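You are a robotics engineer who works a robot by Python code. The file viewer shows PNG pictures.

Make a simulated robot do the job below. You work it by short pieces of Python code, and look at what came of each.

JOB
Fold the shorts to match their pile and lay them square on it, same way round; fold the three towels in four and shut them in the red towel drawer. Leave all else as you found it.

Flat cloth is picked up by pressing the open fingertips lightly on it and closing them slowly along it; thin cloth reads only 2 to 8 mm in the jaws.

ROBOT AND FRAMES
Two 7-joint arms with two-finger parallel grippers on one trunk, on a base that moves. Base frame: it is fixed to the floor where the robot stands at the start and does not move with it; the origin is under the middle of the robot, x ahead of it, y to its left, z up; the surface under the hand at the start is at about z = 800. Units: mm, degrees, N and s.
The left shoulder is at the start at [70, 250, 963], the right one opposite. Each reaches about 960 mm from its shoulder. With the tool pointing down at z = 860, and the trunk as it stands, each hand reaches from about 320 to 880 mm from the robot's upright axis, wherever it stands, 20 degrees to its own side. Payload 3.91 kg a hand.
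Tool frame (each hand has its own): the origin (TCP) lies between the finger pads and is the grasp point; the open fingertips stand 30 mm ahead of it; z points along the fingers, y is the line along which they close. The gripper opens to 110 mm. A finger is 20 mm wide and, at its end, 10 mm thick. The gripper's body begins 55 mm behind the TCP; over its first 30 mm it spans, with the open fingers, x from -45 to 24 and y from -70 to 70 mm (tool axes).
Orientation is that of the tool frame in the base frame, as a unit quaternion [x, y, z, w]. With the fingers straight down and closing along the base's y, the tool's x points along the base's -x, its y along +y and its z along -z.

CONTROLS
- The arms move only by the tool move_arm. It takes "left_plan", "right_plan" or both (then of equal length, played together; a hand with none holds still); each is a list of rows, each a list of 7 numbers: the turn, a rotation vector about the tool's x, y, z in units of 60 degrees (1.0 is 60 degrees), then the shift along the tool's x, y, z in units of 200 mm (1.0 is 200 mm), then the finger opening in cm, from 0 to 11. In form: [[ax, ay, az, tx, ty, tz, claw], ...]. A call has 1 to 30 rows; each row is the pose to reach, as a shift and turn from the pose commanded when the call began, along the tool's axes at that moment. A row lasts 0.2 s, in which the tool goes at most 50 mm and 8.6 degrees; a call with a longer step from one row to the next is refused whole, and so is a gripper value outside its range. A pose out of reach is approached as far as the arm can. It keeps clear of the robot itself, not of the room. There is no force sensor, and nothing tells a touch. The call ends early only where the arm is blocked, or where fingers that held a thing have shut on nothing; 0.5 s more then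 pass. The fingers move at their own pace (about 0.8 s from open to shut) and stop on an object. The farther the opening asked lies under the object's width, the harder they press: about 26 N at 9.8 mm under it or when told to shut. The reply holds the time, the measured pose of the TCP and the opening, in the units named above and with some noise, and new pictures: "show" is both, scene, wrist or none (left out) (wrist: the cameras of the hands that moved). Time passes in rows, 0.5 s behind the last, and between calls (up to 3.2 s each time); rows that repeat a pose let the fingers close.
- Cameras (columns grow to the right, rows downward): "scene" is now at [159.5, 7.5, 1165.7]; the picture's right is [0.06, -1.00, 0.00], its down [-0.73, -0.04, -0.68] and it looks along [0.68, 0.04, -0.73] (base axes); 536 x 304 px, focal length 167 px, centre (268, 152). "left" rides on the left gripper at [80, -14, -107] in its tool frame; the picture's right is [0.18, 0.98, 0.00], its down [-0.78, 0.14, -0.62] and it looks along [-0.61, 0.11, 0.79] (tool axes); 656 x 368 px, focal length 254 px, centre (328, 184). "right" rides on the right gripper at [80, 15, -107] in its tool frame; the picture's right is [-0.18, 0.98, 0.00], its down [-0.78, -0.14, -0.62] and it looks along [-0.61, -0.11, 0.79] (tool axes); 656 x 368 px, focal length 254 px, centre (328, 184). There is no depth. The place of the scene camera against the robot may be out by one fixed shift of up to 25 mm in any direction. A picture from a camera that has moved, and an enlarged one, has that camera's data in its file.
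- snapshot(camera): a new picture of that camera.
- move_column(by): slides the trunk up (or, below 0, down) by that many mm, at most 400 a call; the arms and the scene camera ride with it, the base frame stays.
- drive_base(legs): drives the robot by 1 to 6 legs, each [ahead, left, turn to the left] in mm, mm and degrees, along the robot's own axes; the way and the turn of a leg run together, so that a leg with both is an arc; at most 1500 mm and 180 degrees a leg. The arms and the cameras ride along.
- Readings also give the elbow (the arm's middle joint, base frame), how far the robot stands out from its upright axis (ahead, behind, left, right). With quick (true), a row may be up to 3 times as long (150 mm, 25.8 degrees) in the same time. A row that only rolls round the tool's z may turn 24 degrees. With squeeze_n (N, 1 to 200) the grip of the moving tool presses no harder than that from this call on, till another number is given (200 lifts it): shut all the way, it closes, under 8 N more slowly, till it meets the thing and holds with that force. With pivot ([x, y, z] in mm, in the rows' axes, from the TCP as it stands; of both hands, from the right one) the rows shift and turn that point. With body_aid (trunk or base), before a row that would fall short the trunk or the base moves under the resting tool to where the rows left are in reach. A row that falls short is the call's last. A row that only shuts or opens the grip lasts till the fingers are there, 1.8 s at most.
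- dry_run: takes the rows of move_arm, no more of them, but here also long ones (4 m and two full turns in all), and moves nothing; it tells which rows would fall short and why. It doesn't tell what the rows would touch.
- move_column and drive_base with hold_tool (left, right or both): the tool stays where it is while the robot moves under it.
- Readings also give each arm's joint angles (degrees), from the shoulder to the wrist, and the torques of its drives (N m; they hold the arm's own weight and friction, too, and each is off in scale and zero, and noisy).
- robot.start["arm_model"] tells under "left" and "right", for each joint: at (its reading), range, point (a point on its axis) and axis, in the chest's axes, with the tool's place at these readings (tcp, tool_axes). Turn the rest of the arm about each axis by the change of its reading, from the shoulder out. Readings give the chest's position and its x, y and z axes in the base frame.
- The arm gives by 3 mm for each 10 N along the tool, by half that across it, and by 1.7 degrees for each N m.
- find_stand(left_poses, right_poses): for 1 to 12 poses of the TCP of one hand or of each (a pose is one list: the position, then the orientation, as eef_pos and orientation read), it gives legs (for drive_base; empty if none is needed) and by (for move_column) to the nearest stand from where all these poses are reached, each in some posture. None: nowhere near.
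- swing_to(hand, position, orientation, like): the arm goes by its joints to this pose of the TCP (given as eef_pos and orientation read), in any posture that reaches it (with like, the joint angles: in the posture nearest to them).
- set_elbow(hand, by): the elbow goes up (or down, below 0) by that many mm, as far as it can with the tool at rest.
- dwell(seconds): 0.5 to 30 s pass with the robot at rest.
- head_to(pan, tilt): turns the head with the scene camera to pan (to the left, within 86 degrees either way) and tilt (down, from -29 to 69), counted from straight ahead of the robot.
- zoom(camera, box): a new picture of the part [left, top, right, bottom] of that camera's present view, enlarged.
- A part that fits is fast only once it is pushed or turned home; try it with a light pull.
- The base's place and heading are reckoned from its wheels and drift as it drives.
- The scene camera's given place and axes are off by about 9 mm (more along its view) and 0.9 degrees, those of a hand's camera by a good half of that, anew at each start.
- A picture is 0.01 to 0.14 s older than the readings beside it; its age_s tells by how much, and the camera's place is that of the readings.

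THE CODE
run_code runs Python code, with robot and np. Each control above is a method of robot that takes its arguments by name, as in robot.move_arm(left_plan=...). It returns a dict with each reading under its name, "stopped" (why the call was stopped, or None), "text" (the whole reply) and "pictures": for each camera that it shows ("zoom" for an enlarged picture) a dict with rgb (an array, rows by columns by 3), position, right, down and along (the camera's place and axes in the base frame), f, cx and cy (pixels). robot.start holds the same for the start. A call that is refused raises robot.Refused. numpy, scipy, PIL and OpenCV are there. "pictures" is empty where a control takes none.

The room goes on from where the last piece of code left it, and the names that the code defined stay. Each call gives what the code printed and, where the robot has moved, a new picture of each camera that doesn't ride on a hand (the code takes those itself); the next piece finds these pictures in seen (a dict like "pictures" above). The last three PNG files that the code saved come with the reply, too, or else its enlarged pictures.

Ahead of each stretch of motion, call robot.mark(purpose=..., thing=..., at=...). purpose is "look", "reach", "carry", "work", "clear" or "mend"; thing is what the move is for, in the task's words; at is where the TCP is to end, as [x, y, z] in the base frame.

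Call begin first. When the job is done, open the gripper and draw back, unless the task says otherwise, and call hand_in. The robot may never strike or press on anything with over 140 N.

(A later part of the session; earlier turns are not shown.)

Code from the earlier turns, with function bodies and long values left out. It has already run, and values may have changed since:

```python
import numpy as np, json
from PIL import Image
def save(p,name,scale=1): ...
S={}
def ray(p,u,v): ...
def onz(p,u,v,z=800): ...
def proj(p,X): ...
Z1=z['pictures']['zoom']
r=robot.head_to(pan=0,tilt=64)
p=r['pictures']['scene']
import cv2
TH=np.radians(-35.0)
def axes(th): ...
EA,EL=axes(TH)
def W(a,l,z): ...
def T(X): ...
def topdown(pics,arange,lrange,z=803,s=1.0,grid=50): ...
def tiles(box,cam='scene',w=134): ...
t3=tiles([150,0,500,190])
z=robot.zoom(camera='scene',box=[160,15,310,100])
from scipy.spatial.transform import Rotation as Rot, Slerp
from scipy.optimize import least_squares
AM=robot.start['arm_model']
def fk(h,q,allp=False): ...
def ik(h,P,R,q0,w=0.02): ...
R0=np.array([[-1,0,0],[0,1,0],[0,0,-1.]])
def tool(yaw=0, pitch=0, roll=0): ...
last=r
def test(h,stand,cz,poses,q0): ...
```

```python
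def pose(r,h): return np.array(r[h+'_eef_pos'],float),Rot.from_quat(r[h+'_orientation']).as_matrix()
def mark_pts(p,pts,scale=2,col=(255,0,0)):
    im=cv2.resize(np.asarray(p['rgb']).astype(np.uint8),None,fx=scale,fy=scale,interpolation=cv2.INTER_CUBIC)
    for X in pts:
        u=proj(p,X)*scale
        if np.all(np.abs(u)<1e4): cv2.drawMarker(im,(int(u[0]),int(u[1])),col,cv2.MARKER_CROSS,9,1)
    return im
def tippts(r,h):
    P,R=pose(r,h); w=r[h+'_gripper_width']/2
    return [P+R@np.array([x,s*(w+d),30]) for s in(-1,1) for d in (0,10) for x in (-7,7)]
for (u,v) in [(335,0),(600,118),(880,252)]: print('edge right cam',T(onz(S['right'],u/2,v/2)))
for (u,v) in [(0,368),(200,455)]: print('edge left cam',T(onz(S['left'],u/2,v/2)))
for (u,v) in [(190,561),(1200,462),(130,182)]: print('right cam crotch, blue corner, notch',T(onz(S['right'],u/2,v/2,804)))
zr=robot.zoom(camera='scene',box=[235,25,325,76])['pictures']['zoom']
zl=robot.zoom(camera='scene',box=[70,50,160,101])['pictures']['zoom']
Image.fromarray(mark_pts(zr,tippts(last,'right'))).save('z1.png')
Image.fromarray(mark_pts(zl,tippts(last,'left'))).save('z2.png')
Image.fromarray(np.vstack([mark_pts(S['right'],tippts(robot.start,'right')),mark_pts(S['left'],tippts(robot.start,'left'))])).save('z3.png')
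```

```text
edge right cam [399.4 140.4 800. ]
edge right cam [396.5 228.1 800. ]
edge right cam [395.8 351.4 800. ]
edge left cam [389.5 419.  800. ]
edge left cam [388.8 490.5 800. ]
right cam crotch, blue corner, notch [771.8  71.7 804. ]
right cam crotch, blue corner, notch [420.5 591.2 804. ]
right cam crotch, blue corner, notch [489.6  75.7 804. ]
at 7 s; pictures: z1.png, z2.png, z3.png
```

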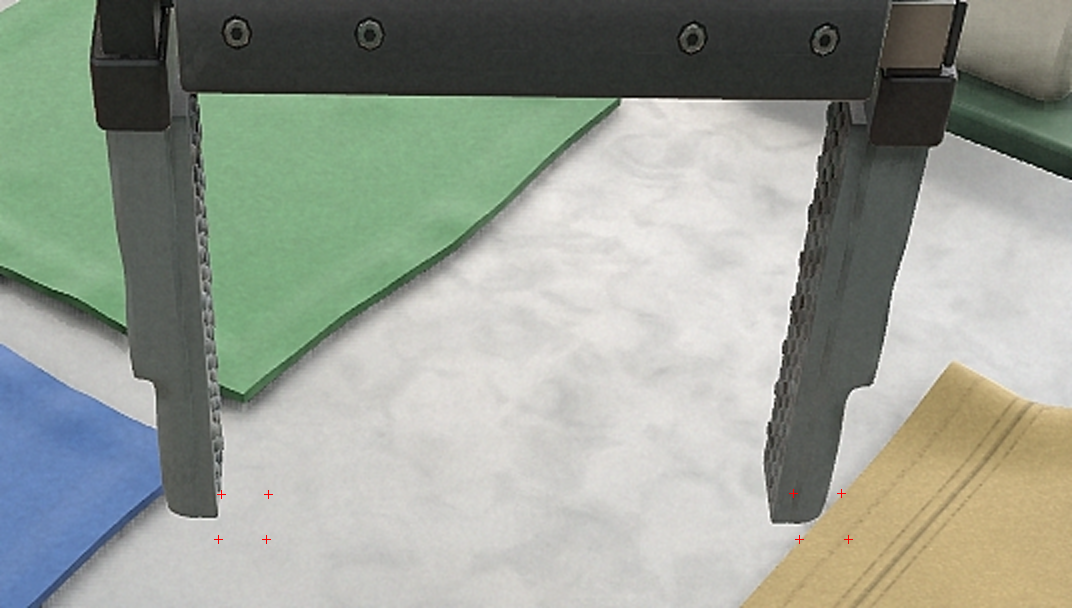

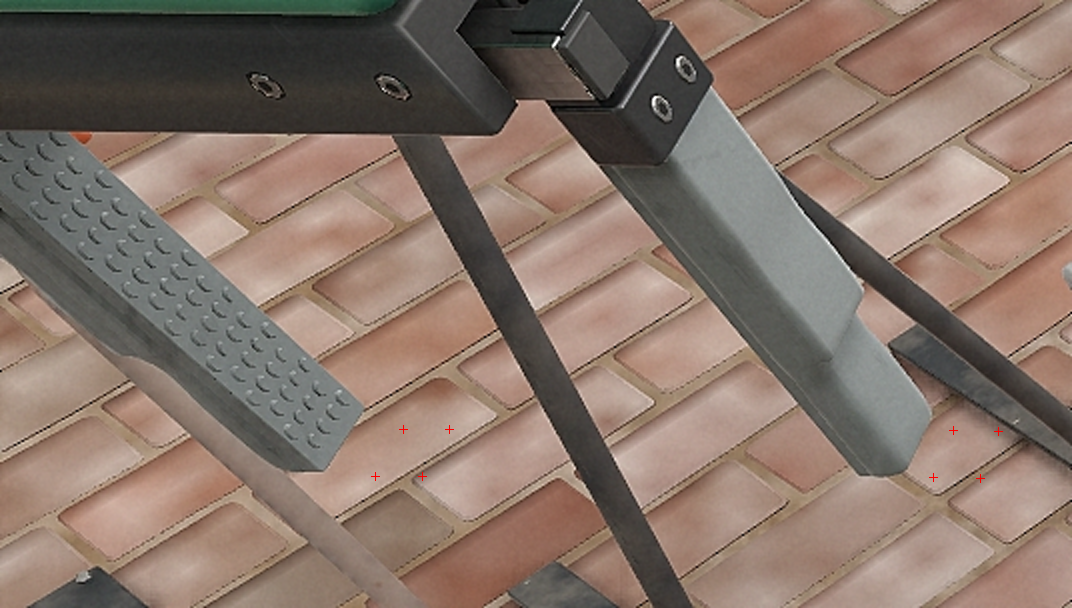

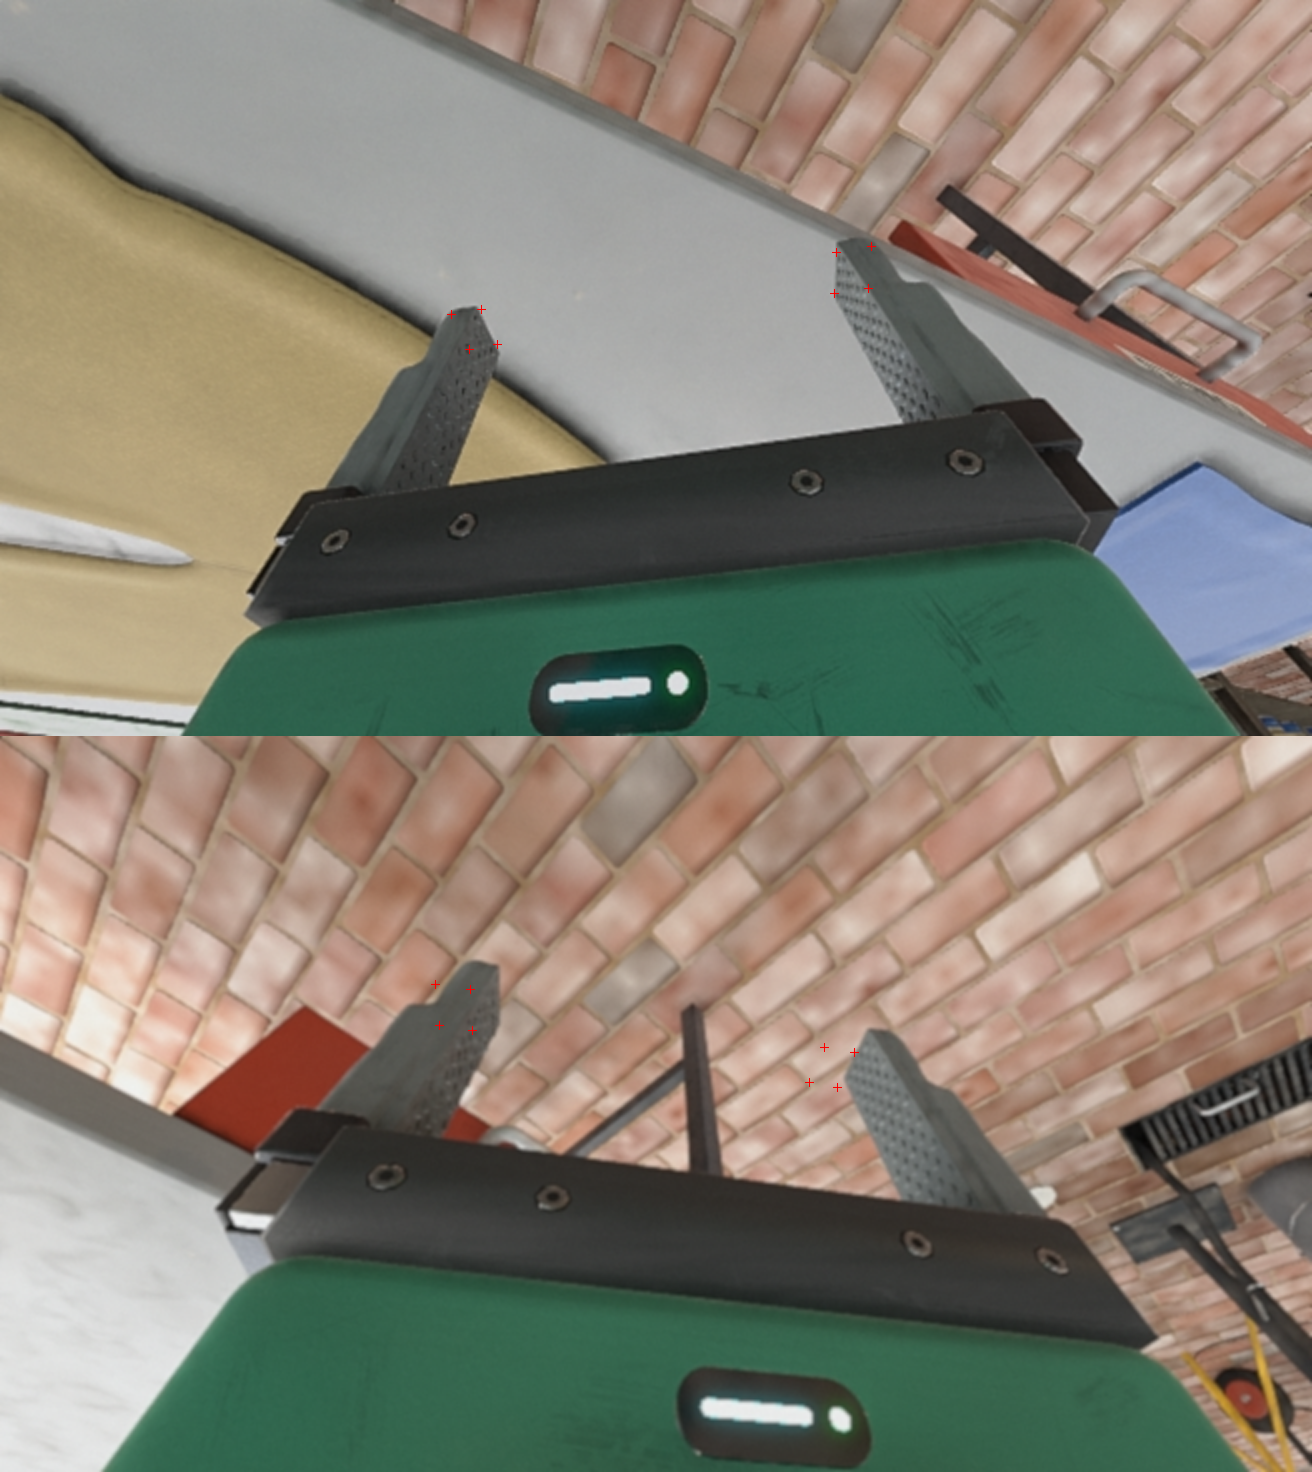

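```python
CAL=[] # (camera, picture data, pixel, 3D point)
def meta(p): return {k:(np.array(v) if k in('position','right','down','along') else v) for k,v in p.items() if k!='rgb'}
def addcal(cam,p,r,h,items,scale=2):
    P,R=pose(r,h); w=r[h+'_gripper_width']/2
    for (sx,sy,d),(u,v) in items:
        CAL.append((cam,meta(p),np.array([u,v])/scale,P+R@np.array([sx*9.5,sy*(w+d),30]),r['robot x, y, heading'][2]))
addcal('scene',zr,last,'right',[((1,1,0),(217,517)),((-1,1,0),(224,450)),((1,-1,0),(773,522)),((-1,-1,0),(764,460))])
addcal('scene',zl,last,'left',[((1,1,0),(325,471)),((-1,1,0),(363,408)),((1,-1,0),(863,475))])
addcal('right',S['right'],robot.start,'right',[((1,1,0),(838,243)),((-1,1,0),(836,295)),((1,-1,0),(475,307)),((-1,-1,0),(498,355))])
addcal('left',S['left'],robot.start,'left',[((1,-1,0),(498,229)),((-1,-1,0),(499,275)),((1,1,0),(868,294)),((-1,1,0),(846,340))])
def base_T(r):
    x,y,hd=r['robot x, y, heading']; t=T(np.array([x,y,0])); return np.array([t[0],t[1],hd-np.degrees(TH)])
def leg_to(r,a,l,yaw=0):
    b=base_T(r); d=np.array([a-b[0],l-b[1]]); th=np.radians(yaw-b[2]); an=np.radians(b[2])+th/2
    k=1 if abs(th)<1e-6 else (th/2)/np.sin(th/2)
    return [float(k*(np.cos(an)*d[0]+np.sin(an)*d[1])),float(k*(-np.sin(an)*d[0]+np.cos(an)*d[1])),float(np.degrees(th))]
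def state(r):
    print('t',r['t'],'stopped',r['stopped'],'base',base_T(r),'chest z',r['chest position'][2])
    for h in ['left','right']:
        P,R=pose(r,h); print(h,'tip',T(P+30*R[:,2]),'z',(T(R[:,2])*100).round(0),'y',(T(R[:,1])*100).round(0),'w',r[h+'_gripper_width'],'q',np.round(r[h+'_joint angles']),'tau',np.array(r[h+'_joint torques']))
robot.mark(purpose="reach",thing="the shorts",at=[616,-314,1137])
robot.head_to(pan=0,tilt=49)
lg=leg_to(last,185,125,0); print(lg)
last=r=robot.drive_base(legs=[lg]); state(r); print(r['stands out'])
p=r['pictures']['scene']; S['s4']=p; save(p,'scene.png',2.5)
```

```text
[216.60813907489222, 63.57939682236305, -34.8]
t 10.3 stopped None base [179.6 123.3   0.2] chest z 1212.7
left tip [ 650.6  490.9 1071.6] z [   0.    1. -100.] y [ -1. 100.   1.] w 110.0 q [ -26.  124.   24.  120.  -67.   70. -139.] tau [12.6 12.1  7.6 -5.1 -0.  -0.1 -0. ]
right tip [ 679.8   98.1 1108.8] z [  -1.   -0. -100.] y [ -0. 100.  -0.] w 110.0 q [ 99.  23. -82. 106. -79.  98. -95.] tau [16.2  0.2  6.2 -1.1 -0.  -0.1  0.1]
[540.0, 290.0, 670.0, 460.0]
at 10 s; pictures: scene, scene.png
```

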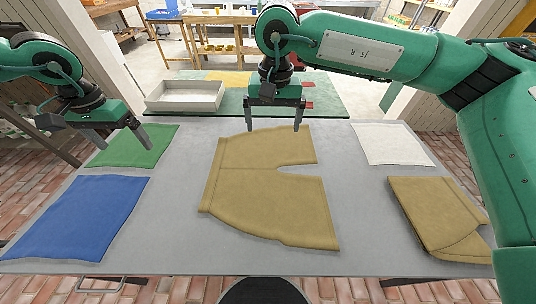

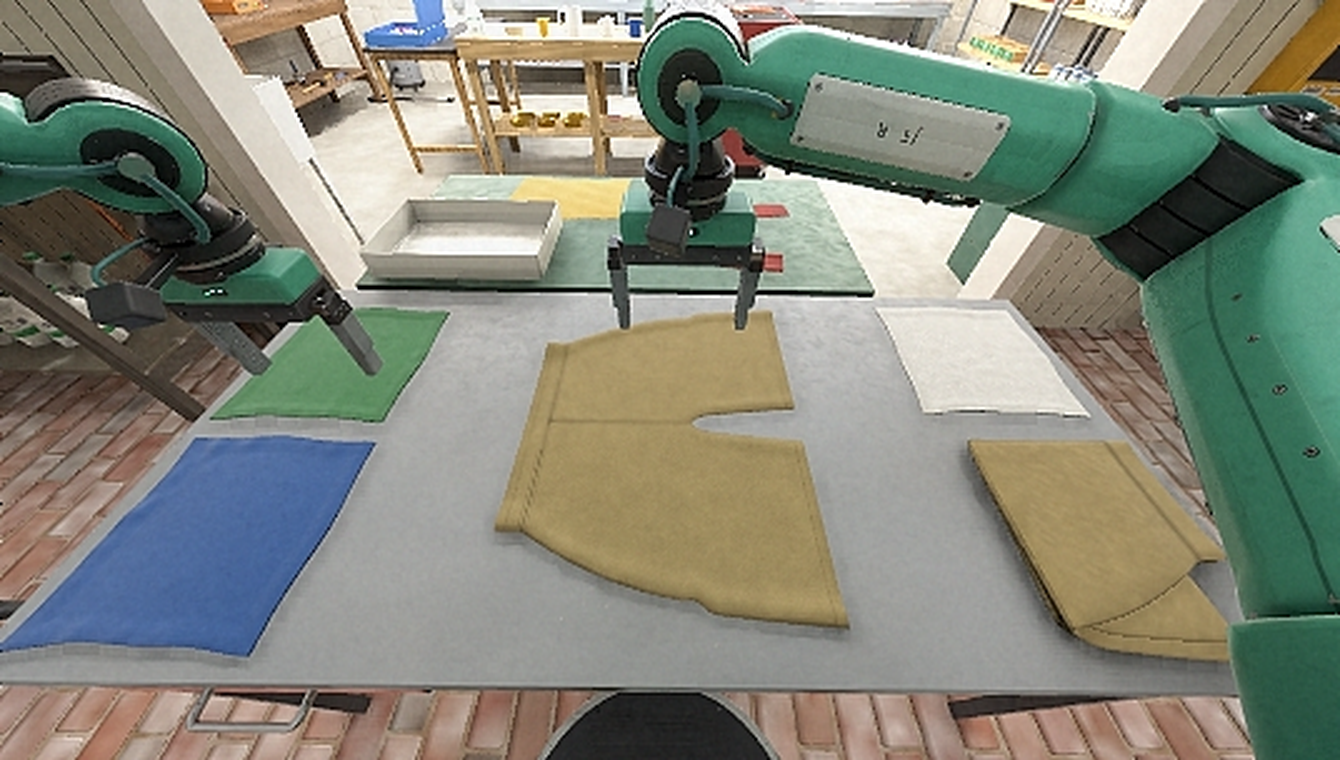

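```python
t4=tiles([0,110,536,285])
zr4=robot.zoom(camera='scene',box=[230,90,320,141])['pictures']['zoom']
zl4=robot.zoom(camera='scene',box=[75,110,165,161])['pictures']['zoom']
r4=last
Image.fromarray(np.vstack([mark_pts(zr4,tippts(last,'right')),mark_pts(zl4,tippts(last,'left'))])).save('z1.png')
zp=robot.zoom(camera='scene',box=[375,165,515,275])['pictures']['zoom']; save(zp,'z2.png',2.4)
W4={c:robot.snapshot(camera=c)['pictures'][c] for c in ['left','right']}
Image.fromarray(np.vstack([mark_pts(W4[c],tippts(last,c)) for c in ['right','left']])).save('z3.png')
```

```text
at 10 s; pictures: z1.png, z2.png, z3.png
```

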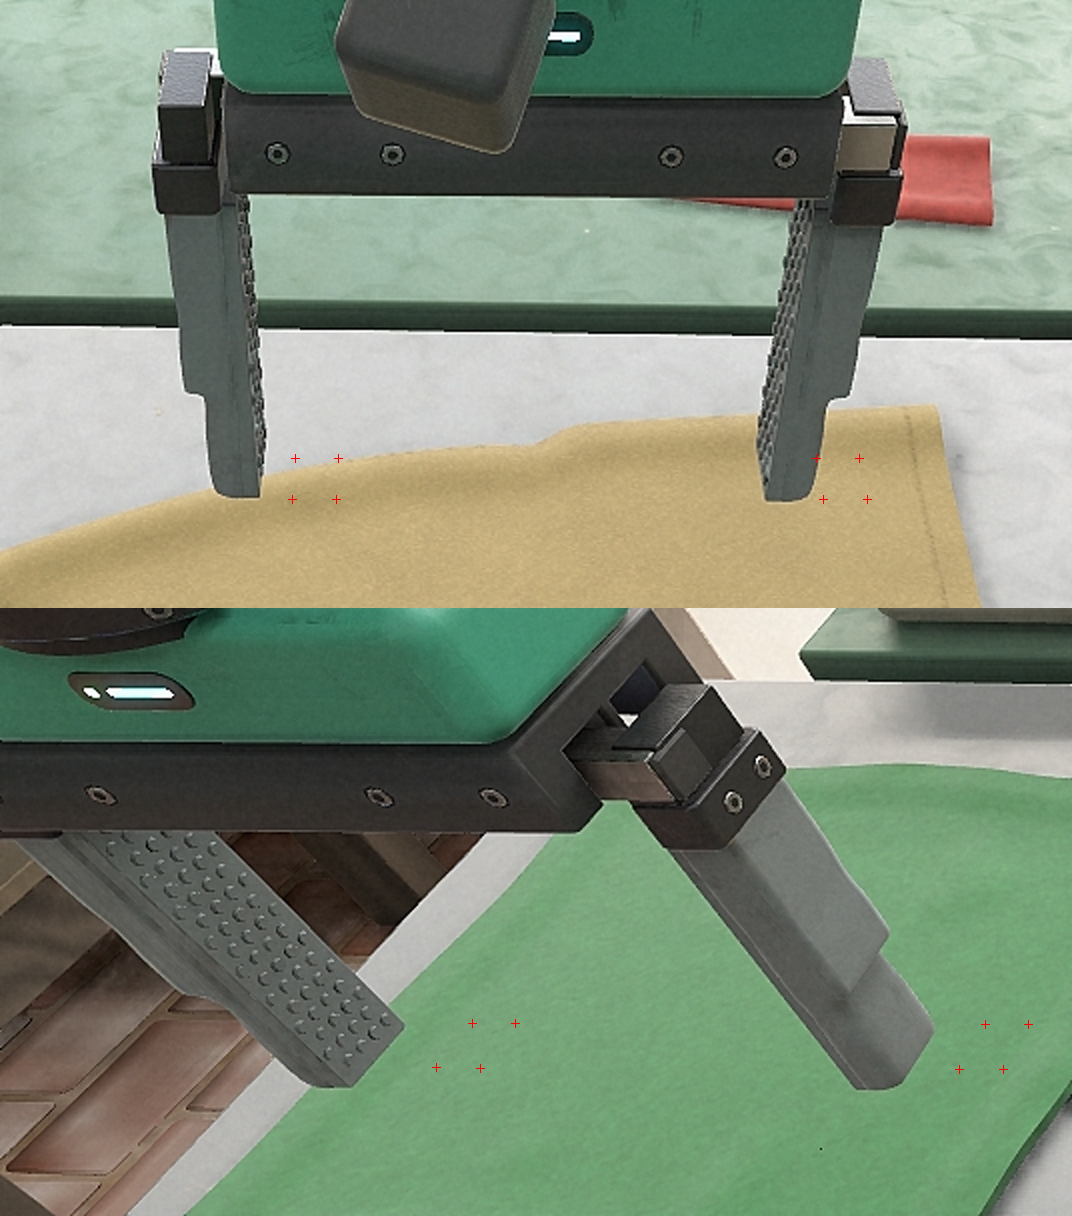

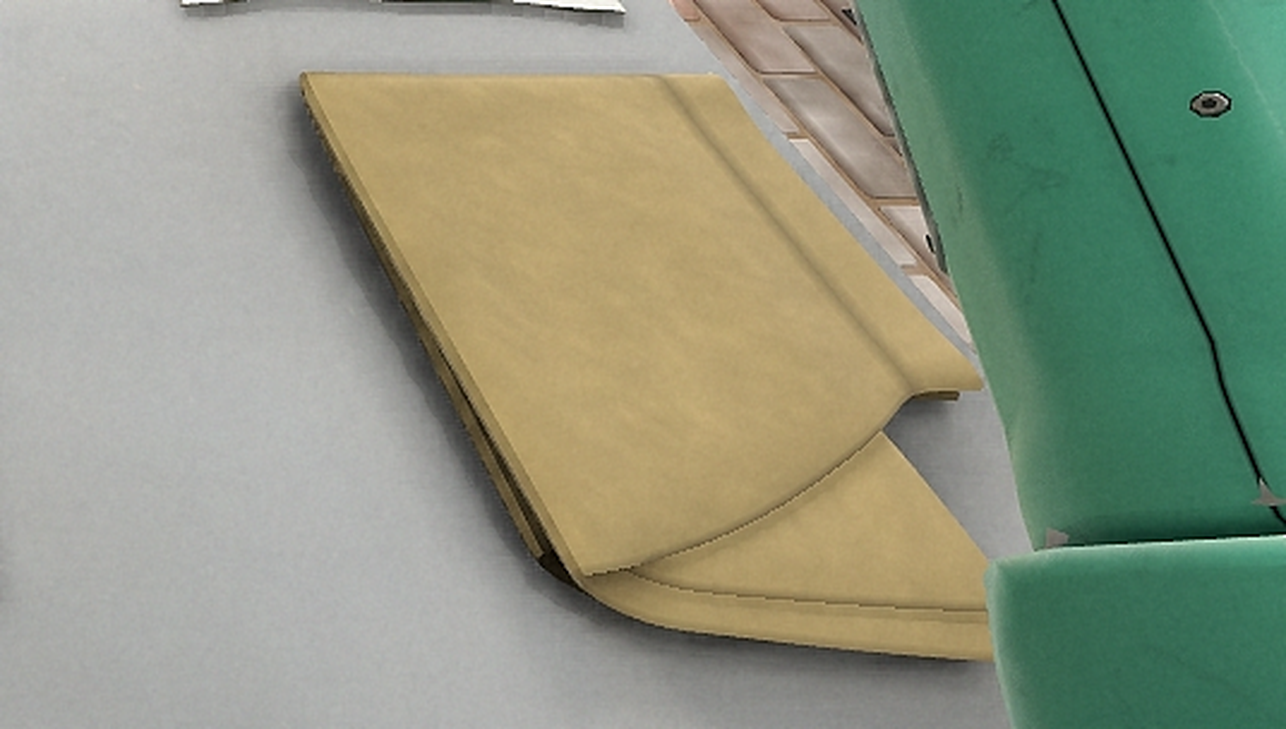

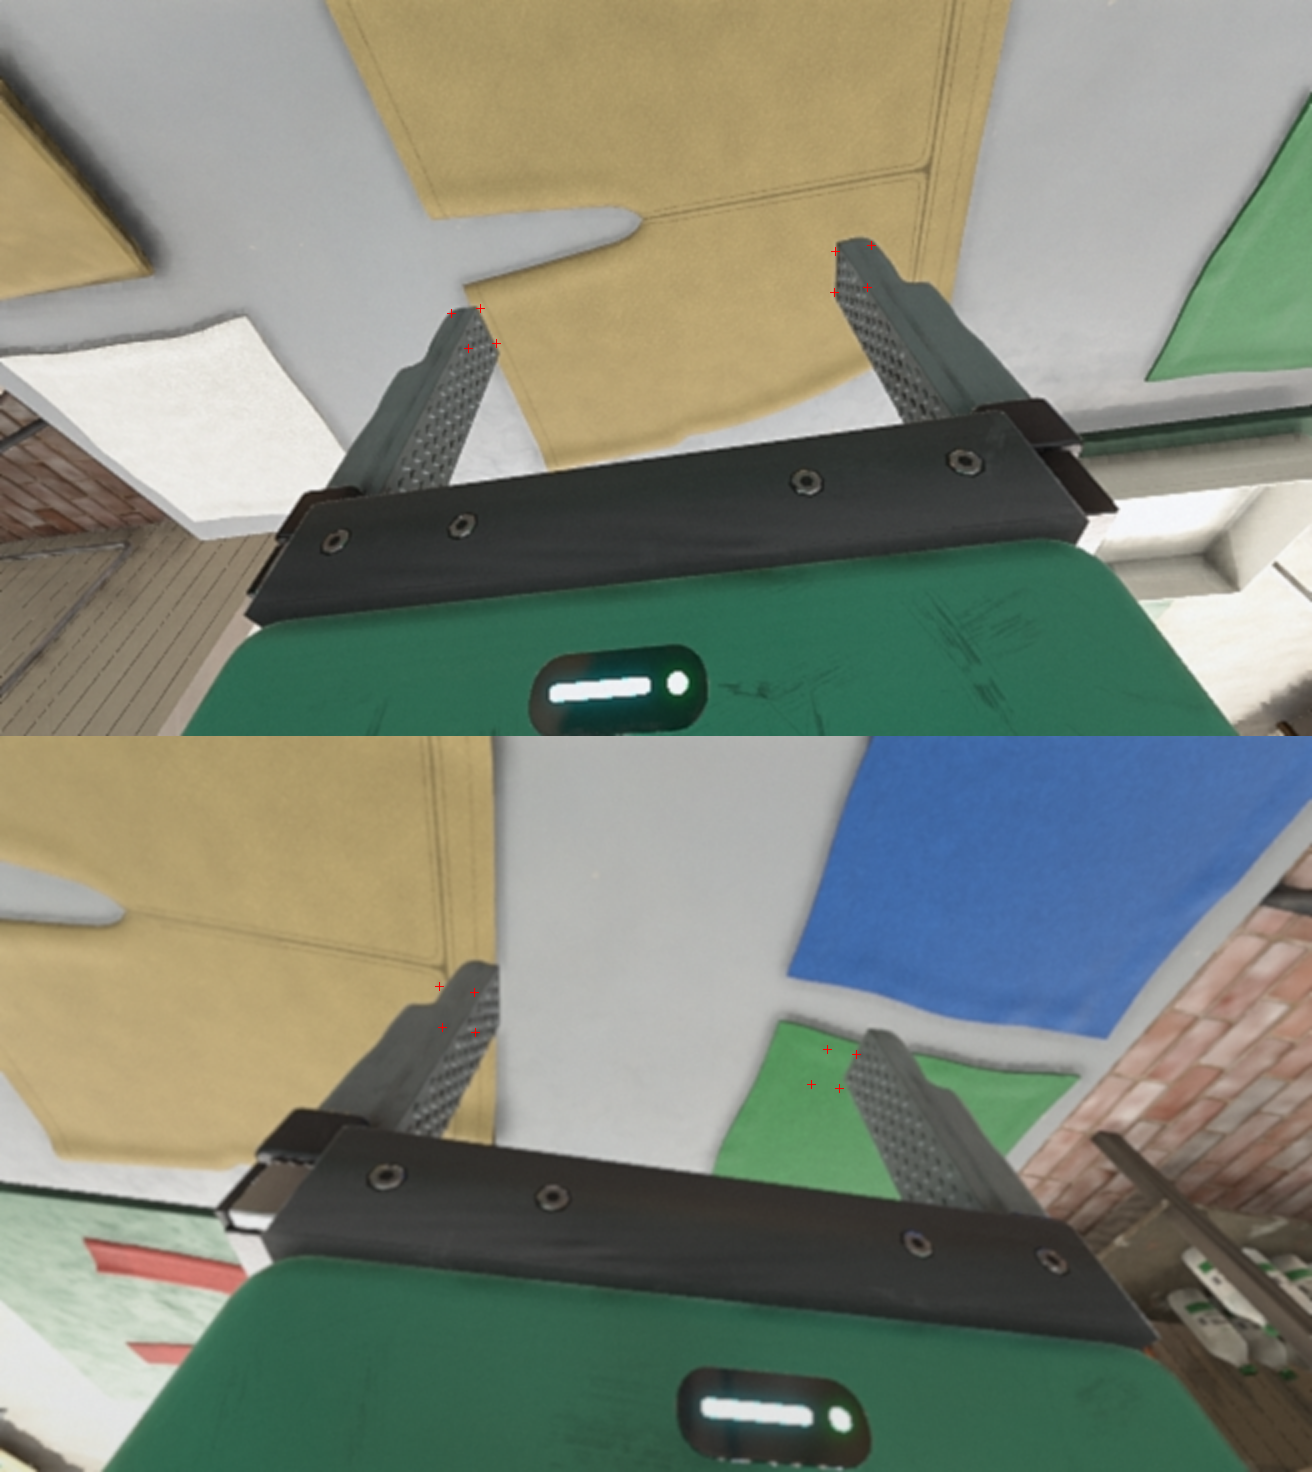

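```python
Image.fromarray(topdown([S['s4']]+t4,(350,1150),(-700,1000),s=0.9,grid=100)).save('top.png')
Image.fromarray(np.vstack([topdown(W4[c],(550,1150),(-700,1000),s=0.9,grid=100) for c in ['right','left']])).save('top2.png')
```

```text
at 10 s; pictures: top.png, top2.png
```

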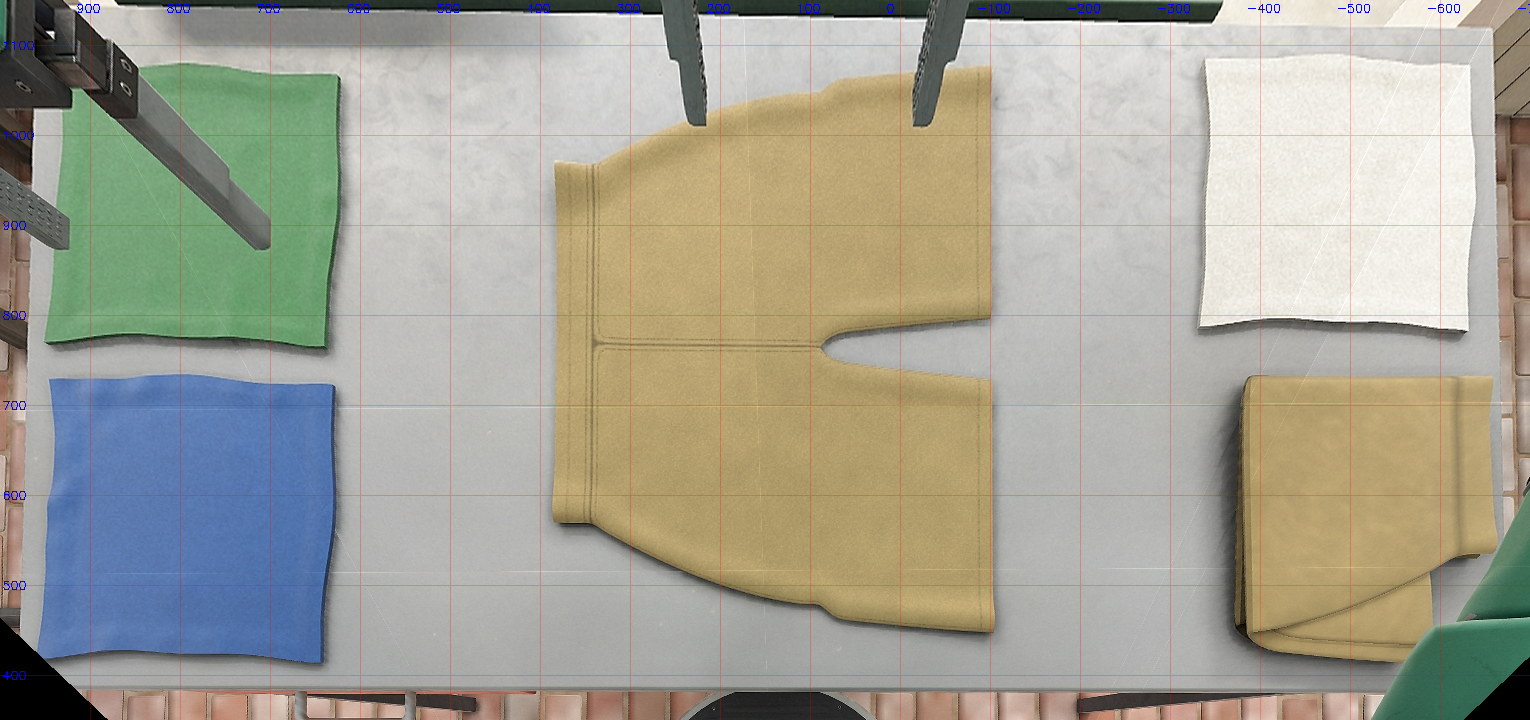

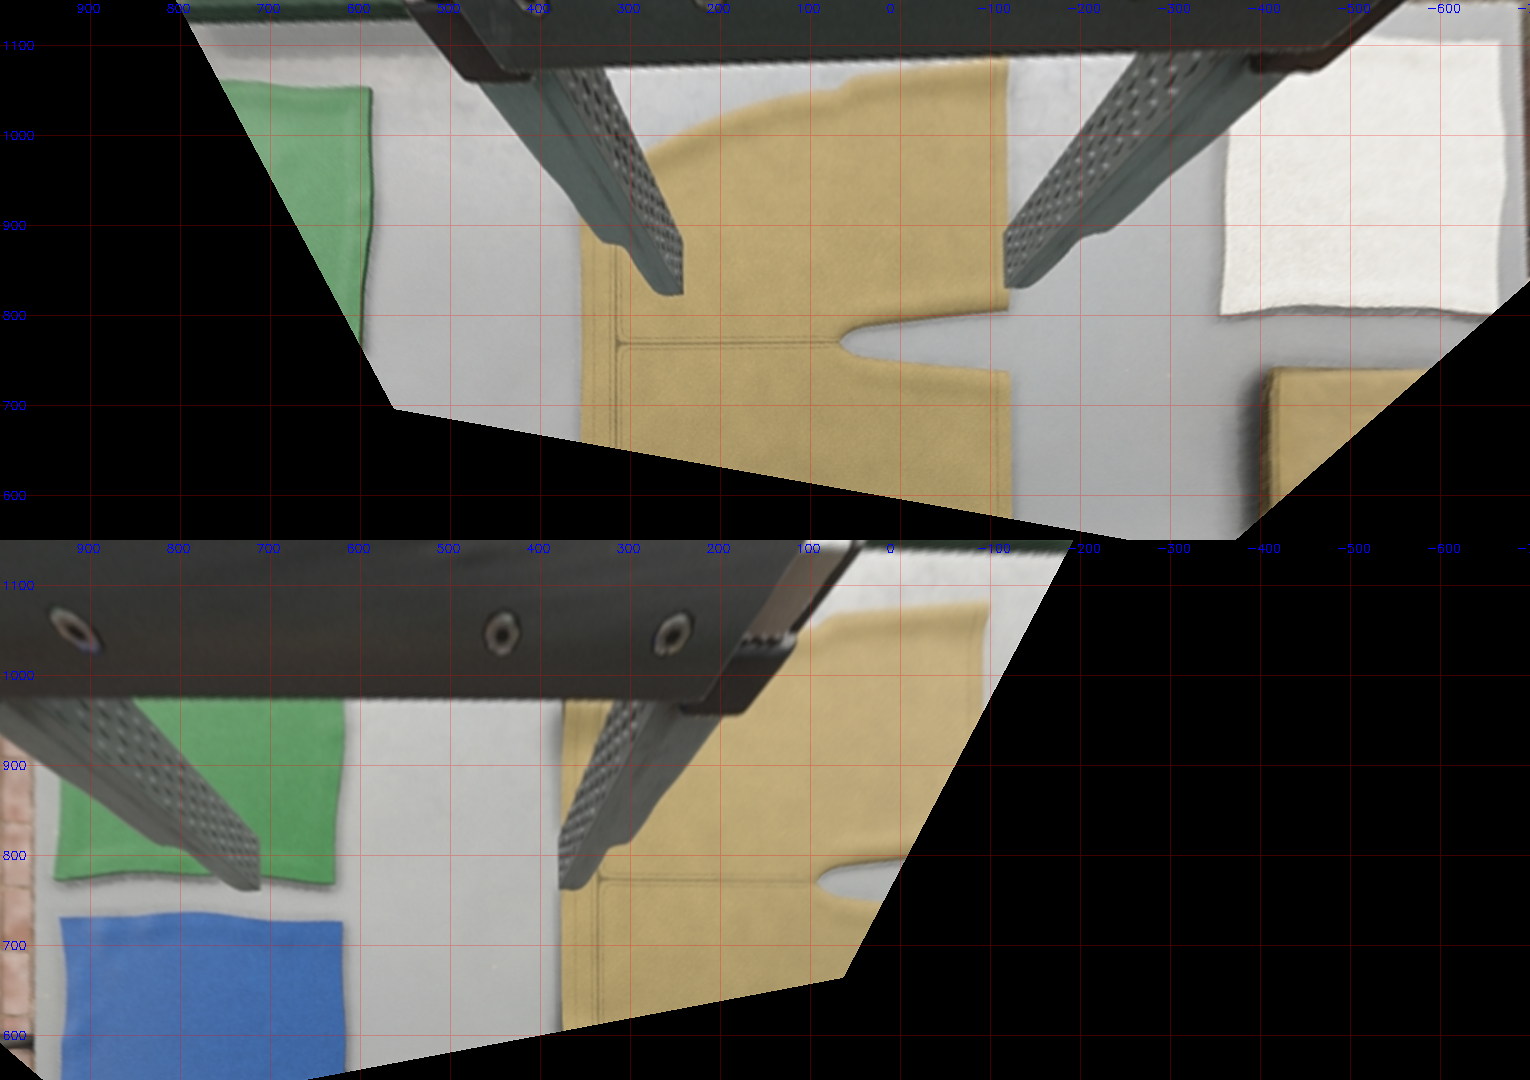

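```python
def tdpix(p,x,y,s,a1,l1,z=803): return proj(p,W(a1-y/s,l1-x/s,z))
OBS=[] # cam, meta, pixel, landmark, stand id, heading, posture id
def addobs(cam,p,d,s,a1,l1,stand,hd,post=None):
    for k,(x,y) in d.items(): OBS.append((cam,meta(p),tdpix(p,x,y,s,a1,l1),k,stand,hd,post))
hd4=r4['robot x, y, heading'][2]
addobs('scene',S['s4'],dict(cr=(821,347),ju=(597,343),hNI=(991,380),hFI=(991,318),hFO=(990,66),hNO=(994,631),wF=(555,160),wN=(553,520),bNL=(37,657),bNR=(322,661),bFR=(333,385),bFL=(50,379),gNL=(45,342),gNR=(326,346),gFR=(338,75),wNL=(1199,326),wNR=(1468,329),wFR=(1469,66),wFL=(1205,59),pFL=(1250,376)),0.9,1150,1000,1,hd4)
addobs('right',W4['right'],dict(cr=(839,342),ju=(619,343),hNI=(1009,372),hFI=(1008,310),gFR=(371,88),wNL=(1221,314),wFR=(1501,41),pFL=(1274,367)),0.9,1150,1000,1,hd4,'R0')
addobs('left',W4['left'],dict(cr=(817,341),ju=(601,338),hFO=(989,63),bFR=(343,382),bFL=(60,377),gNR=(335,343),gNL=(54,338)),0.9,1150,1000,1,hd4,'L0')
addobs('scene',S['s3'],dict(cr=(743,792),ju=(543,789),hNI=(892,821),hFI=(893,766),hFO=(894,546),hNO=(893,1041),wF=(509,629),wN=(505,942),bNL=(57,1061),bNR=(303,1066),bFL=(72,821),gNL=(68,791),gNR=(309,792),wNL=(1079,772),wFL=(1086,537),pFL=(1124,807)),0.8,1750,1000,0,-0.2)
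OBS.append(('right',meta(S['right']),np.array([191,561])/2,'cr',0,-0.2,'R0'))
OBS.append(('right',meta(S['right']),np.array([1200,462])/2,'bNR',0,-0.2,'R0'))
for k,uv in dict(pFL=(131,163),pFR=(541,98),pWN=(818,270),pNL=(483,497),pH1=(894,426),pH2=(909,463),pH3=(879,490),wNR=(454,87)).items():
    OBS.append(('scene',meta(Z1),np.array(uv)/2,k,0,-0.2,None))
for k,uv in dict(pFR=(720,74),pWN=(984,389),pNL=(584,575)).items():
    OBS.append(('scene',meta(zp),np.array(uv)/2.4,k,1,hd4,None))
CAL=[c+(('R0' if i<4 else 'L0') if c[0]=='scene' else None,) for i,c in enumerate(CAL[:15])] if len(CAL[0])==5 else CAL
def addcal(cam,p,r,h,items,scale=2,post=None):
    P,R=pose(r,h); w=r[h+'_gripper_width']/2
    for (sx,sy,d),(u,v) in items:
        CAL.append((cam,meta(p),np.array([u,v])/scale,P+R@np.array([sx*9.5,sy*(w+d),30]),r['robot x, y, heading'][2],post))
addcal('scene',zr4,r4,'right',[((1,1,0),(259,497)),((-1,1,0),(266,437)),((1,-1,0),(765,501)),((-1,-1,0),(757,443))],post='R0')
addcal('scene',zl4,r4,'left',[((1,1,0),(351,1087-608)),((-1,1,0),(405,1027-608)),((1,-1,0),(858,1089-608))],post='L0')
def Rz(d): return Rot.from_euler('z',d,degrees=True).as_matrix()
def corr(m,cam,hd,C):
    M=np.stack([m['right'],m['down'],m['along']],1); c=C[cam]
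    M2=M@Rot.from_rotvec(np.radians(c[3:6])).as_matrix()
    pos=np.array(m['position'])+M@c[:3]
    if cam=='scene': pos=pos+Rz(hd)@C['shift']
    o=dict(m); o.update(position=pos,right=M2[:,0],down=M2[:,1],along=M2[:,2]); return o
def bundle(verbose=True):
    global C,LM,ZC,OFF,ODO
    names=sorted(set(o[3] for o in OBS)); posts=sorted(set([o[6] for o in OBS if o[6]]+[c[5] for c in CAL if c[5]])); stands=sorted(set(o[4] for o in OBS)-{1})
    def unpack(x):
        C=dict(scene=x[0:6],left=x[6:12],right=x[12:18],shift=x[18:21]); zc=805+x[21]; i=22
        off={k:x[i+3*j:i+3*j+3] for j,k in enumerate(posts)}; i+=3*len(posts)
        odo={k:x[i+3*j:i+3*j+3] for j,k in enumerate(stands)}; i+=3*len(stands)
        lm={k:x[i+3*j:i+3*j+3] for j,k in enumerate(names)}
        return C,zc,off,odo,lm
    x0=np.zeros(22+3*len(posts)+3*len(stands)+3*len(names))
    for j,k in enumerate(names):
        o=[o for o in OBS if o[3]==k][0]; x0[len(x0)-3*len(names)+3*j:][:3]=onz(o[1],*o[2],805)
    def f(x,parts=False):
        C,zc,off,odo,lm=unpack(x); res=[];lab=[]
        for cam,m,uv,k,st,hd,post in OBS:
            X=lm[k]
            if st!=1: X=Rz(odo[st][2])@X+np.r_[odo[st][:2],0]
            if post: X=X-Rz(hd)@off[post]
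            res+=list((proj(corr(m,cam,hd,C),X)-uv)/m['f']/0.0025); lab+=[(cam,k,st)]*2
        for cam,m,uv,X,hd,post in CAL:
            if post: X=X+Rz(hd)@off[post]
            res+=list((proj(corr(m,cam,hd,C),X)-uv)/m['f']/(0.003 if cam=='scene' else 0.007)); lab+=[(cam,'tip',post)]*2
        if parts: return res,lab
        res+=list(C['scene']/[5,5,8,.6,.6,.6])+list(C['left']/[3,3,5,.4,.4,.4])+list(C['right']/[3,3,5,.4,.4,.4])+list(C['shift']/10)+[(zc-805)/6]
        for k in off: res+=list(off[k]/2.5)
        for k in odo: res+=list(odo[k]/[15,15,1])
        for k in lm: res+=[(lm[k][2]-zc)/2 if k[0]!='p' else (lm[k][2]-825)/20]
        return np.array(res)
    s=least_squares(f,x0,loss='soft_l1')
    C,ZC,OFF,ODO,LM=unpack(s.x)
    res,lab=f(s.x,True)
    if verbose:
        print('rms',np.sqrt(np.mean(np.square(res))),[(l,round(v,1)) for l,v in zip(lab,res) if abs(v)>2])
        print({k:np.round(v,2).tolist() for k,v in C.items()},'zc',ZC,OFF,ODO)
        for k in LM: print(k,T(LM[k]),end='; ')
bundle()
```

```text
rms 0.6600909925822112 [(('scene', 'tip', 'L0'), np.float64(-2.1)), (('left', 'tip', None), np.float64(2.5)), (('scene', 'tip', 'R0'), np.float64(2.4)), (('scene', 'tip', 'R0'), np.float64(2.3))]
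{'scene': [6.52, 2.52, 13.04, 0.81, 0.27, -1.02], 'left': [-8.38, 4.64, 5.78, 0.31, -0.41, -1.04], 'right': [-1.62, -0.87, 1.11, -0.36, 0.61, 0.25], 'shift': [1.03, -3.19, 0.17]} zc 803.4607431756069 {'L0': array([-5. , -1.7, -2. ]), 'R0': array([4.1, 2.2, 3.1])} {0: array([ 3. ,  1.3, -0. ])}
bFL [724.8 904.9 803.7]; bFR [724.2 602.5 803.8]; bNL [424.8 910.1 803.5]; bNR [423.6 608.9 802.9]; cr [780.1  73.5 800.9]; gFR [1068.3  605.3  803.2]; gNL [766.3 912.5 803. ]; gNR [766.7 611.4 803.9]; hFI [ 814.1 -115.   803.2]; hFO [1093.  -113.7  805.3]; hNI [ 744.6 -115.4  803.2]; hNO [ 466.1 -118.9  803.5]; ju [777.3 319.7 803.7]; pFL [ 745.5 -390.5  820. ]; pFR [ 749.  -657.4  821.6]; pH1 [ 449.7 -576.   825. ]; pH2 [ 430.1 -560.8  825. ]; pH3 [ 421.5 -535.2  825. ]; pNL [ 465.1 -387.7  825.6]; pWN [ 554.6 -654.   822.4]; wF [979.6 368.1 803.6]; wFL [1113.5 -356.3  803.3]; wFR [1111.7 -656.1  803.9]; wN [581.3 363.8 803.7]; wNL [ 809.  -347.9  804.1]; wNR [ 812.9 -653.1  802.9];
at 10 s; pictures: none, as the robot has not moved
```

```python
# store finger directions so that the finger's visible shape can be fitted, too
FD=[]
for (rr,h,sg) in [(None,'right',[(1,1),(-1,1),(1,-1),(-1,-1)]),(None,'left',[(1,1),(-1,1),(1,-1)]),(robot.start,'right',[(1,1),(-1,1),(1,-1),(-1,-1)]),(robot.start,'left',[(1,-1),(-1,-1),(1,1),(-1,1)]),(r4,'right',[(1,1),(-1,1),(1,-1),(-1,-1)]),(r4,'left',[(1,1),(-1,1),(1,-1)])]:
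    R=pose(rr or robot.start,h)[1]
    for sx,sy in sg: FD.append(R*np.array([sx,sy,1]))
CAL0=list(CAL)
best=[]
for dy in [0,1,2]:
  for dx in [0,1]:
    CAL=[c[:3]+(c[3]+F@np.array([dx,dy,0]),)+c[4:] for c,F in zip(CAL0,FD)]
    print('\n--',dx,dy); bundle()
```

```text
-- 0 0
rms 0.6600909925822112 [(('scene', 'tip', 'L0'), np.float64(-2.1)), (('left', 'tip', None), np.float64(2.5)), (('scene', 'tip', 'R0'), np.float64(2.4)), (('scene', 'tip', 'R0'), np.float64(2.3))]
{'scene': [6.52, 2.52, 13.04, 0.81, 0.27, -1.02], 'left': [-8.38, 4.64, 5.78, 0.31, -0.41, -1.04], 'right': [-1.62, -0.87, 1.11, -0.36, 0.61, 0.25], 'shift': [1.03, -3.19, 0.17]} zc 803.4607431756069 {'L0': array([-5. , -1.7, -2. ]), 'R0': array([4.1, 2.2, 3.1])} {0: array([ 3. ,  1.3, -0. ])}
bFL [724.8 904.9 803.7]; bFR [724.2 602.5 803.8]; bNL [424.8 910.1 803.5]; bNR [423.6 608.9 802.9]; cr [780.1  73.5 800.9]; gFR [1068.3  605.3  803.2]; gNL [766.3 912.5 803. ]; gNR [766.7 611.4 803.9]; hFI [ 814.1 -115.   803.2]; hFO [1093.  -113.7  805.3]; hNI [ 744.6 -115.4  803.2]; hNO [ 466.1 -118.9  803.5]; ju [777.3 319.7 803.7]; pFL [ 745.5 -390.5  820. ]; pFR [ 749.  -657.4  821.6]; pH1 [ 449.7 -576.   825. ]; pH2 [ 430.1 -560.8  825. ]; pH3 [ 421.5 -535.2  825. ]; pNL [ 465.1 -387.7  825.6]; pWN [ 554.6 -654.   822.4]; wF [979.6 368.1 803.6]; wFL [1113.5 -356.3  803.3]; wFR [1111.7 -656.1  803.9]; wN [581.3 363.8 803.7]; wNL [ 809.  -347.9  804.1]; wNR [ 812.9 -653.1  802.9]; 
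-- 1 0
rms 0.7760803414316988 [(('scene', 'tip', 'L0'), np.float64(-2.4)), (('right', 'tip', None), np.float64(2.1)), (('left', 'tip', None), np.float64(4.0)), (('left', 'tip', None), np.float64(2.3)), (('scene', 'tip', 'R0'), np.float64(2.4)), (('scene', 'tip', 'R0'), np.float64(2.4))]
{'scene': [6.4, 2.07, 12.56, 0.81, 0.28, -1.0], 'left': [-8.22, 3.98, 5.28, 0.28, -0.43, -1.02], 'right': [-1.63, -1.08, 0.66, -0.36, 0.6, 0.27], 'shift': [0.48, -3.32, -0.26]} zc 803.4637785005035 {'L0': array([-4.6, -1.6, -1.8]), 'R0': array([4.2, 2. , 3. ])} {0: array([ 3. ,  0.8, -0. ])}
bFL [724.8 905.3 803.8]; bFR [724.  602.7 803.8]; bNL [424.6 910.6 803.5]; bNR [423.2 609.1 802.9]; cr [779.7  73.3 800.8]; gFR [1068.2  605.2  803.2]; gNL [766.3 912.9 803. ]; gNR [766.6 611.6 803.9]; hFI [ 813.7 -115.2  803.2]; hFO [1092.6 -114.   805.4]; hNI [ 744.2 -115.5  803.2]; hNO [ 465.5 -119.   803.5]; ju [777.  319.6 803.6]; pFL [ 745.  -390.7  819.9]; pFR [ 748.3 -657.6  821.6]; pH1 [ 449.  -576.1  825. ]; pH2 [ 429.4 -560.9  825. ]; pH3 [ 420.8 -535.4  825. ]; pNL [ 464.4 -387.8  825.6]; pWN [ 553.9 -654.2  822.5]; wF [979.5 368.  803.6]; wFL [1113.1 -356.7  803.3]; wFR [1111.2 -656.6  803.9]; wN [581.  363.8 803.7]; wNL [ 808.5 -348.2  804. ]; wNR [ 812.2 -653.4  802.9]; 
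-- 0 1
rms 0.632456832826455 [(('left', 'tip', None), np.float64(2.4)), (('scene', 'tip', 'R0'), np.float64(2.4)), (('scene', 'tip', 'R0'), np.float64(2.4))]
{'scene': [7.14, 3.33, 13.3, 0.82, 0.24, -1.01], 'left': [-8.46, 5.32, 3.59, 0.42, -0.45, -1.03], 'right': [-1.63, -0.5, -1.16, -0.27, 0.61, 0.26], 'shift': [-0.03, -3.66, 1.89]} zc 804.1878338520461 {'L0': array([-4.8, -0.9, -2.3]), 'R0': array([4.6, 1.3, 2.7])} {0: array([ 3.4,  0.8, -0.1])}
bFL [723.8 905.5 804.4]; bFR [723.2 602.8 804.4]; bNL [423.3 910.4 804.2]; bNR [422.3 608.5 803.9]; cr [778.9  72.9 801.9]; gFR [1067.5  605.1  803.9]; gNL [765.3 913.  803.7]; gNR [765.8 611.6 804.4]; hFI [ 813.  -115.8  803.9]; hFO [1091.9 -114.3  806.2]; hNI [ 743.5 -116.2  803.9]; hNO [ 464.9 -119.9  804.2]; ju [776.3 319.4 804.3]; pFL [ 744.3 -391.1  820.9]; pFR [ 747.6 -657.5  822.7]; pH1 [ 449.4 -578.1  825. ]; pH2 [ 429.7 -562.9  825. ]; pH3 [ 421.  -537.3  825. ]; pNL [ 464.  -388.5  826.3]; pWN [ 553.4 -654.3  823.4]; wF [978.7 367.7 804.3]; wFL [1112.5 -356.9  804. ]; wFR [1110.3 -656.6  804.6]; wN [580.  363.2 804.4]; wNL [ 807.8 -348.7  804.9]; wNR [ 811.8 -653.7  803.7]; 
-- 1 1
rms 0.7348670690193622 [(('right', 'tip', None), np.float64(2.1)), (('left', 'tip', None), np.float64(3.8)), (('left', 'tip', None), np.float64(2.2)), (('scene', 'tip', 'R0'), np.float64(2.4)), (('scene', 'tip', 'R0'), np.float64(2.3))]
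{'scene': [7.05, 2.92, 12.78, 0.82, 0.24, -1.0], 'left': [-8.35, 4.66, 3.16, 0.38, -0.46, -1.02], 'right': [-1.66, -0.74, -1.61, -0.28, 0.61, 0.27], 'shift': [-0.48, -3.83, 1.5]} zc 804.1754640353877 {'L0': array([-4.6, -0.8, -2.1]), 'R0': array([4.7, 1.1, 2.5])} {0: array([ 3.5,  0.4, -0.1])}
bFL [723.7 905.9 804.4]; bFR [723.  603.  804.4]; bNL [423.  910.8 804.2]; bNR [421.9 608.7 803.9]; cr [778.6  72.8 801.9]; gFR [1067.3  605.1  803.9]; gNL [765.2 913.4 803.7]; gNR [765.6 611.8 804.4]; hFI [ 812.7 -116.   803.9]; hFO [1091.5 -114.5  806.3]; hNI [ 743.2 -116.4  803.9]; hNO [ 464.4 -120.   804.2]; ju [776.  319.3 804.3]; pFL [ 744.  -391.4  820.8]; pFR [ 747.2 -657.8  822.7]; pH1 [ 448.8 -578.4  825. ]; pH2 [ 429.1 -563.2  825. ]; pH3 [ 420.4 -537.6  825. ]; pNL [ 463.4 -388.8  826.3]; pWN [ 552.9 -654.7  823.4]; wF [978.6 367.7 804.3]; wFL [1112.2 -357.2  804. ]; wFR [1110.1 -657.   804.6]; wN [579.7 363.3 804.4]; wNL [ 807.5 -349.   804.8]; wNR [ 811.3 -654.   803.6]; 
-- 0 2
rms 0.655356957627314 [(('scene', 'tip', 'R0'), np.float64(-2.3)), (('scene', 'tip', 'R0'), np.float64(-2.5)), (('left', 'tip', None), np.float64(2.3)), (('scene', 'tip', 'R0'), np.float64(2.8)), (('scene', 'tip', 'R0'), np.float64(2.8))]
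{'scene': [7.69, 3.69, 13.28, 0.85, 0.22, -0.97], 'left': [-8.52, 5.96, 1.41, 0.51, -0.5, -0.99], 'right': [-1.56, -0.13, -3.45, -0.19, 0.58, 0.31], 'shift': [-1.34, -3.99, 3.04]} zc 805.0207241808334 {'L0': array([-4.4, -0.2, -2.6]), 'R0': array([5.1, 0.5, 2.2])} {0: array([ 3.5, -0. , -0.1])}
bFL [723.5 906.1 805.2]; bFR [722.6 603.1 805.1]; bNL [422.5 910.9 805. ]; bNR [421.3 608.3 805.1]; cr [777.7  72.4 802.9]; gFR [1067.1  604.7  804.7]; gNL [765.  913.5 804.5]; gNR [765.3 611.9 805.1]; hFI [ 811.7 -116.5  804.8]; hFO [1090.5 -115.1  807.1]; hNI [ 742.2 -116.9  804.7]; hNO [ 463.5 -120.5  805. ]; ju [775.5 319.1 805.1]; pFL [ 742.5 -391.6  821.9]; pFR [ 745.4 -657.2  824. ]; pH1 [ 448.5 -579.9  825. ]; pH2 [ 428.8 -564.6  825. ]; pH3 [ 420.1 -538.9  825. ]; pNL [ 462.3 -388.9  827.2]; pWN [ 551.5 -654.   824.5]; wF [978.1 367.2 805.2]; wFL [1110.9 -357.7  804.8]; wFR [1108.  -657.   805.5]; wN [579.  362.8 805.3]; wNL [ 806.1 -349.4  805.7]; wNR [ 809.9 -653.9  804.6]; 
-- 1 2
rms 0.736944604264863 [(('scene', 'tip', 'R0'), np.float64(-2.2)), (('scene', 'tip', 'R0'), np.float64(-2.4)), (('right', 'tip', None), np.float64(2.1)), (('left', 'tip', None), np.float64(3.6)), (('left', 'tip', None), np.float64(2.1)), (('scene', 'tip', 'R0'), np.float64(2.8)), (('scene', 'tip', 'R0'), np.float64(2.7))]
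{'scene': [7.62, 3.42, 12.84, 0.85, 0.22, -0.97], 'left': [-8.48, 5.28, 1.08, 0.47, -0.5, -0.99], 'right': [-1.62, -0.37, -3.92, -0.19, 0.58, 0.3], 'shift': [-1.64, -4.13, 2.79]} zc 805.0531137926577 {'L0': array([-4.3, -0.1, -2.4]), 'R0': array([5.2, 0.4, 2.1])} {0: array([ 3.6, -0.3, -0.1])}
bFL [723.1 906.4 805.3]; bFR [722.3 603.2 805.2]; bNL [422.  911.2 805. ]; bNR [420.8 608.5 805.1]; cr [777.4  72.3 802.9]; gFR [1066.8  604.8  804.7]; gNL [764.7 913.8 804.6]; gNR [765.  612.  805.2]; hFI [ 811.4 -116.6  804.8]; hFO [1090.3 -115.2  807.2]; hNI [ 741.9 -117.   804.7]; hNO [ 463.1 -120.6  805. ]; ju [775.2 319.1 805.1]; pFL [ 742.4 -391.8  821.9]; pFR [ 745.3 -657.5  824. ]; pH1 [ 448.1 -580.2  825. ]; pH2 [ 428.4 -564.9  825. ]; pH3 [ 419.7 -539.3  825. ]; pNL [ 462.  -389.2  827.2]; pWN [ 551.2 -654.5  824.5]; wF [977.9 367.3 805.2]; wFL [1110.8 -357.8  804.9]; wFR [1108.  -657.2  805.5]; wN [578.7 362.9 805.3]; wNL [ 805.9 -349.6  805.7]; wNR [ 809.7 -654.2  804.6];
at 10 s; pictures: none, as the robot has not moved
```

```python
CAL=[c[:3]+(c[3]+F@np.array([0,1,0]),)+c[4:] for c,F in zip(CAL0,FD)]; bundle(False)
def cal(p,cam='scene',r=None):
    hd=(r or last)['robot x, y, heading'][2]; o=corr(p,cam,hd,C); return o
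print('edge',[T(onz(cal(S['s4']),u/2.5,v/2.5,800)) for u,v in [(100,683),(600,688),(1100,691)]])
rng=np.random.default_rng(0)
def sols(h,stand,cz,tip,R,n=30):
    a0,l0,yw=stand; P=np.array(tip)-30*R[:,2]; Pc=Rz(yw).T@(P-np.array([a0,l0,cz]))-np.array([6,0,-3])
    lo,hi=np.array(AM[h]['range']).T; out=[]
    for i in range(n):
        q,e=ik(h,Pc,Rz(yw).T@R,lo+(hi-lo)*rng.random(7),w=0.005)
        if e<1: out.append(q)
    return out
for q in sols('left',(180,123,0),1213,(960,335,880),tool(0,0),25): print(q.round(0),fk('left',q,True)[2][3].round(0))
```

```text
edge [array([393.7, 763.7, 800. ]), array([398.7, 187.5, 800. ]), array([ 405.6, -400.5,  800. ])]
[  99.   12. -141.   49.  133.  -63.   22.] [458. 322.  49.]
[ 100.  -17.  145.   49. -136.  -62.  -15.] [449. 142.  53.]
[  96.  -21.  132.   49. -123.  -66.  -19.] [444. 119.  32.]
[  74.   20.  -74.   49. -108.   89. -152.] [437. 366. -95.]
[  83.   21.  -95.   49.  -90.   80. -151.] [445. 371. -47.]
[  58.    1.  -11.   49.   10. -106.    7.] [ 416.  255. -195.]
[ 64.  14. -45.  49.  46. -99.  21.] [ 426.  333. -154.]
[ 66.  16. -50.  49.  51. -97.  23.] [ 428.  341. -144.]
[ 65.  14. -45.  49.  47. -99.  21.] [ 427.  333. -153.]
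[  57.   -1.   -6.   49.    4. -107.    5.] [ 415.  242. -197.]
[ 65. -21.  48.  49. 129.  97. 163.] [ 417.  120. -144.]
[  58.    1.   -9.   49.    8. -106.    7.] [ 416.  251. -196.]
[100. -17. 145.  49.  44.  62. 165.] [449. 142.  53.]
[ 99. -19. 139.  49.  50.  63. 164.] [447. 131.  45.]
at 10 s; pictures: none, as the robot has not moved
```

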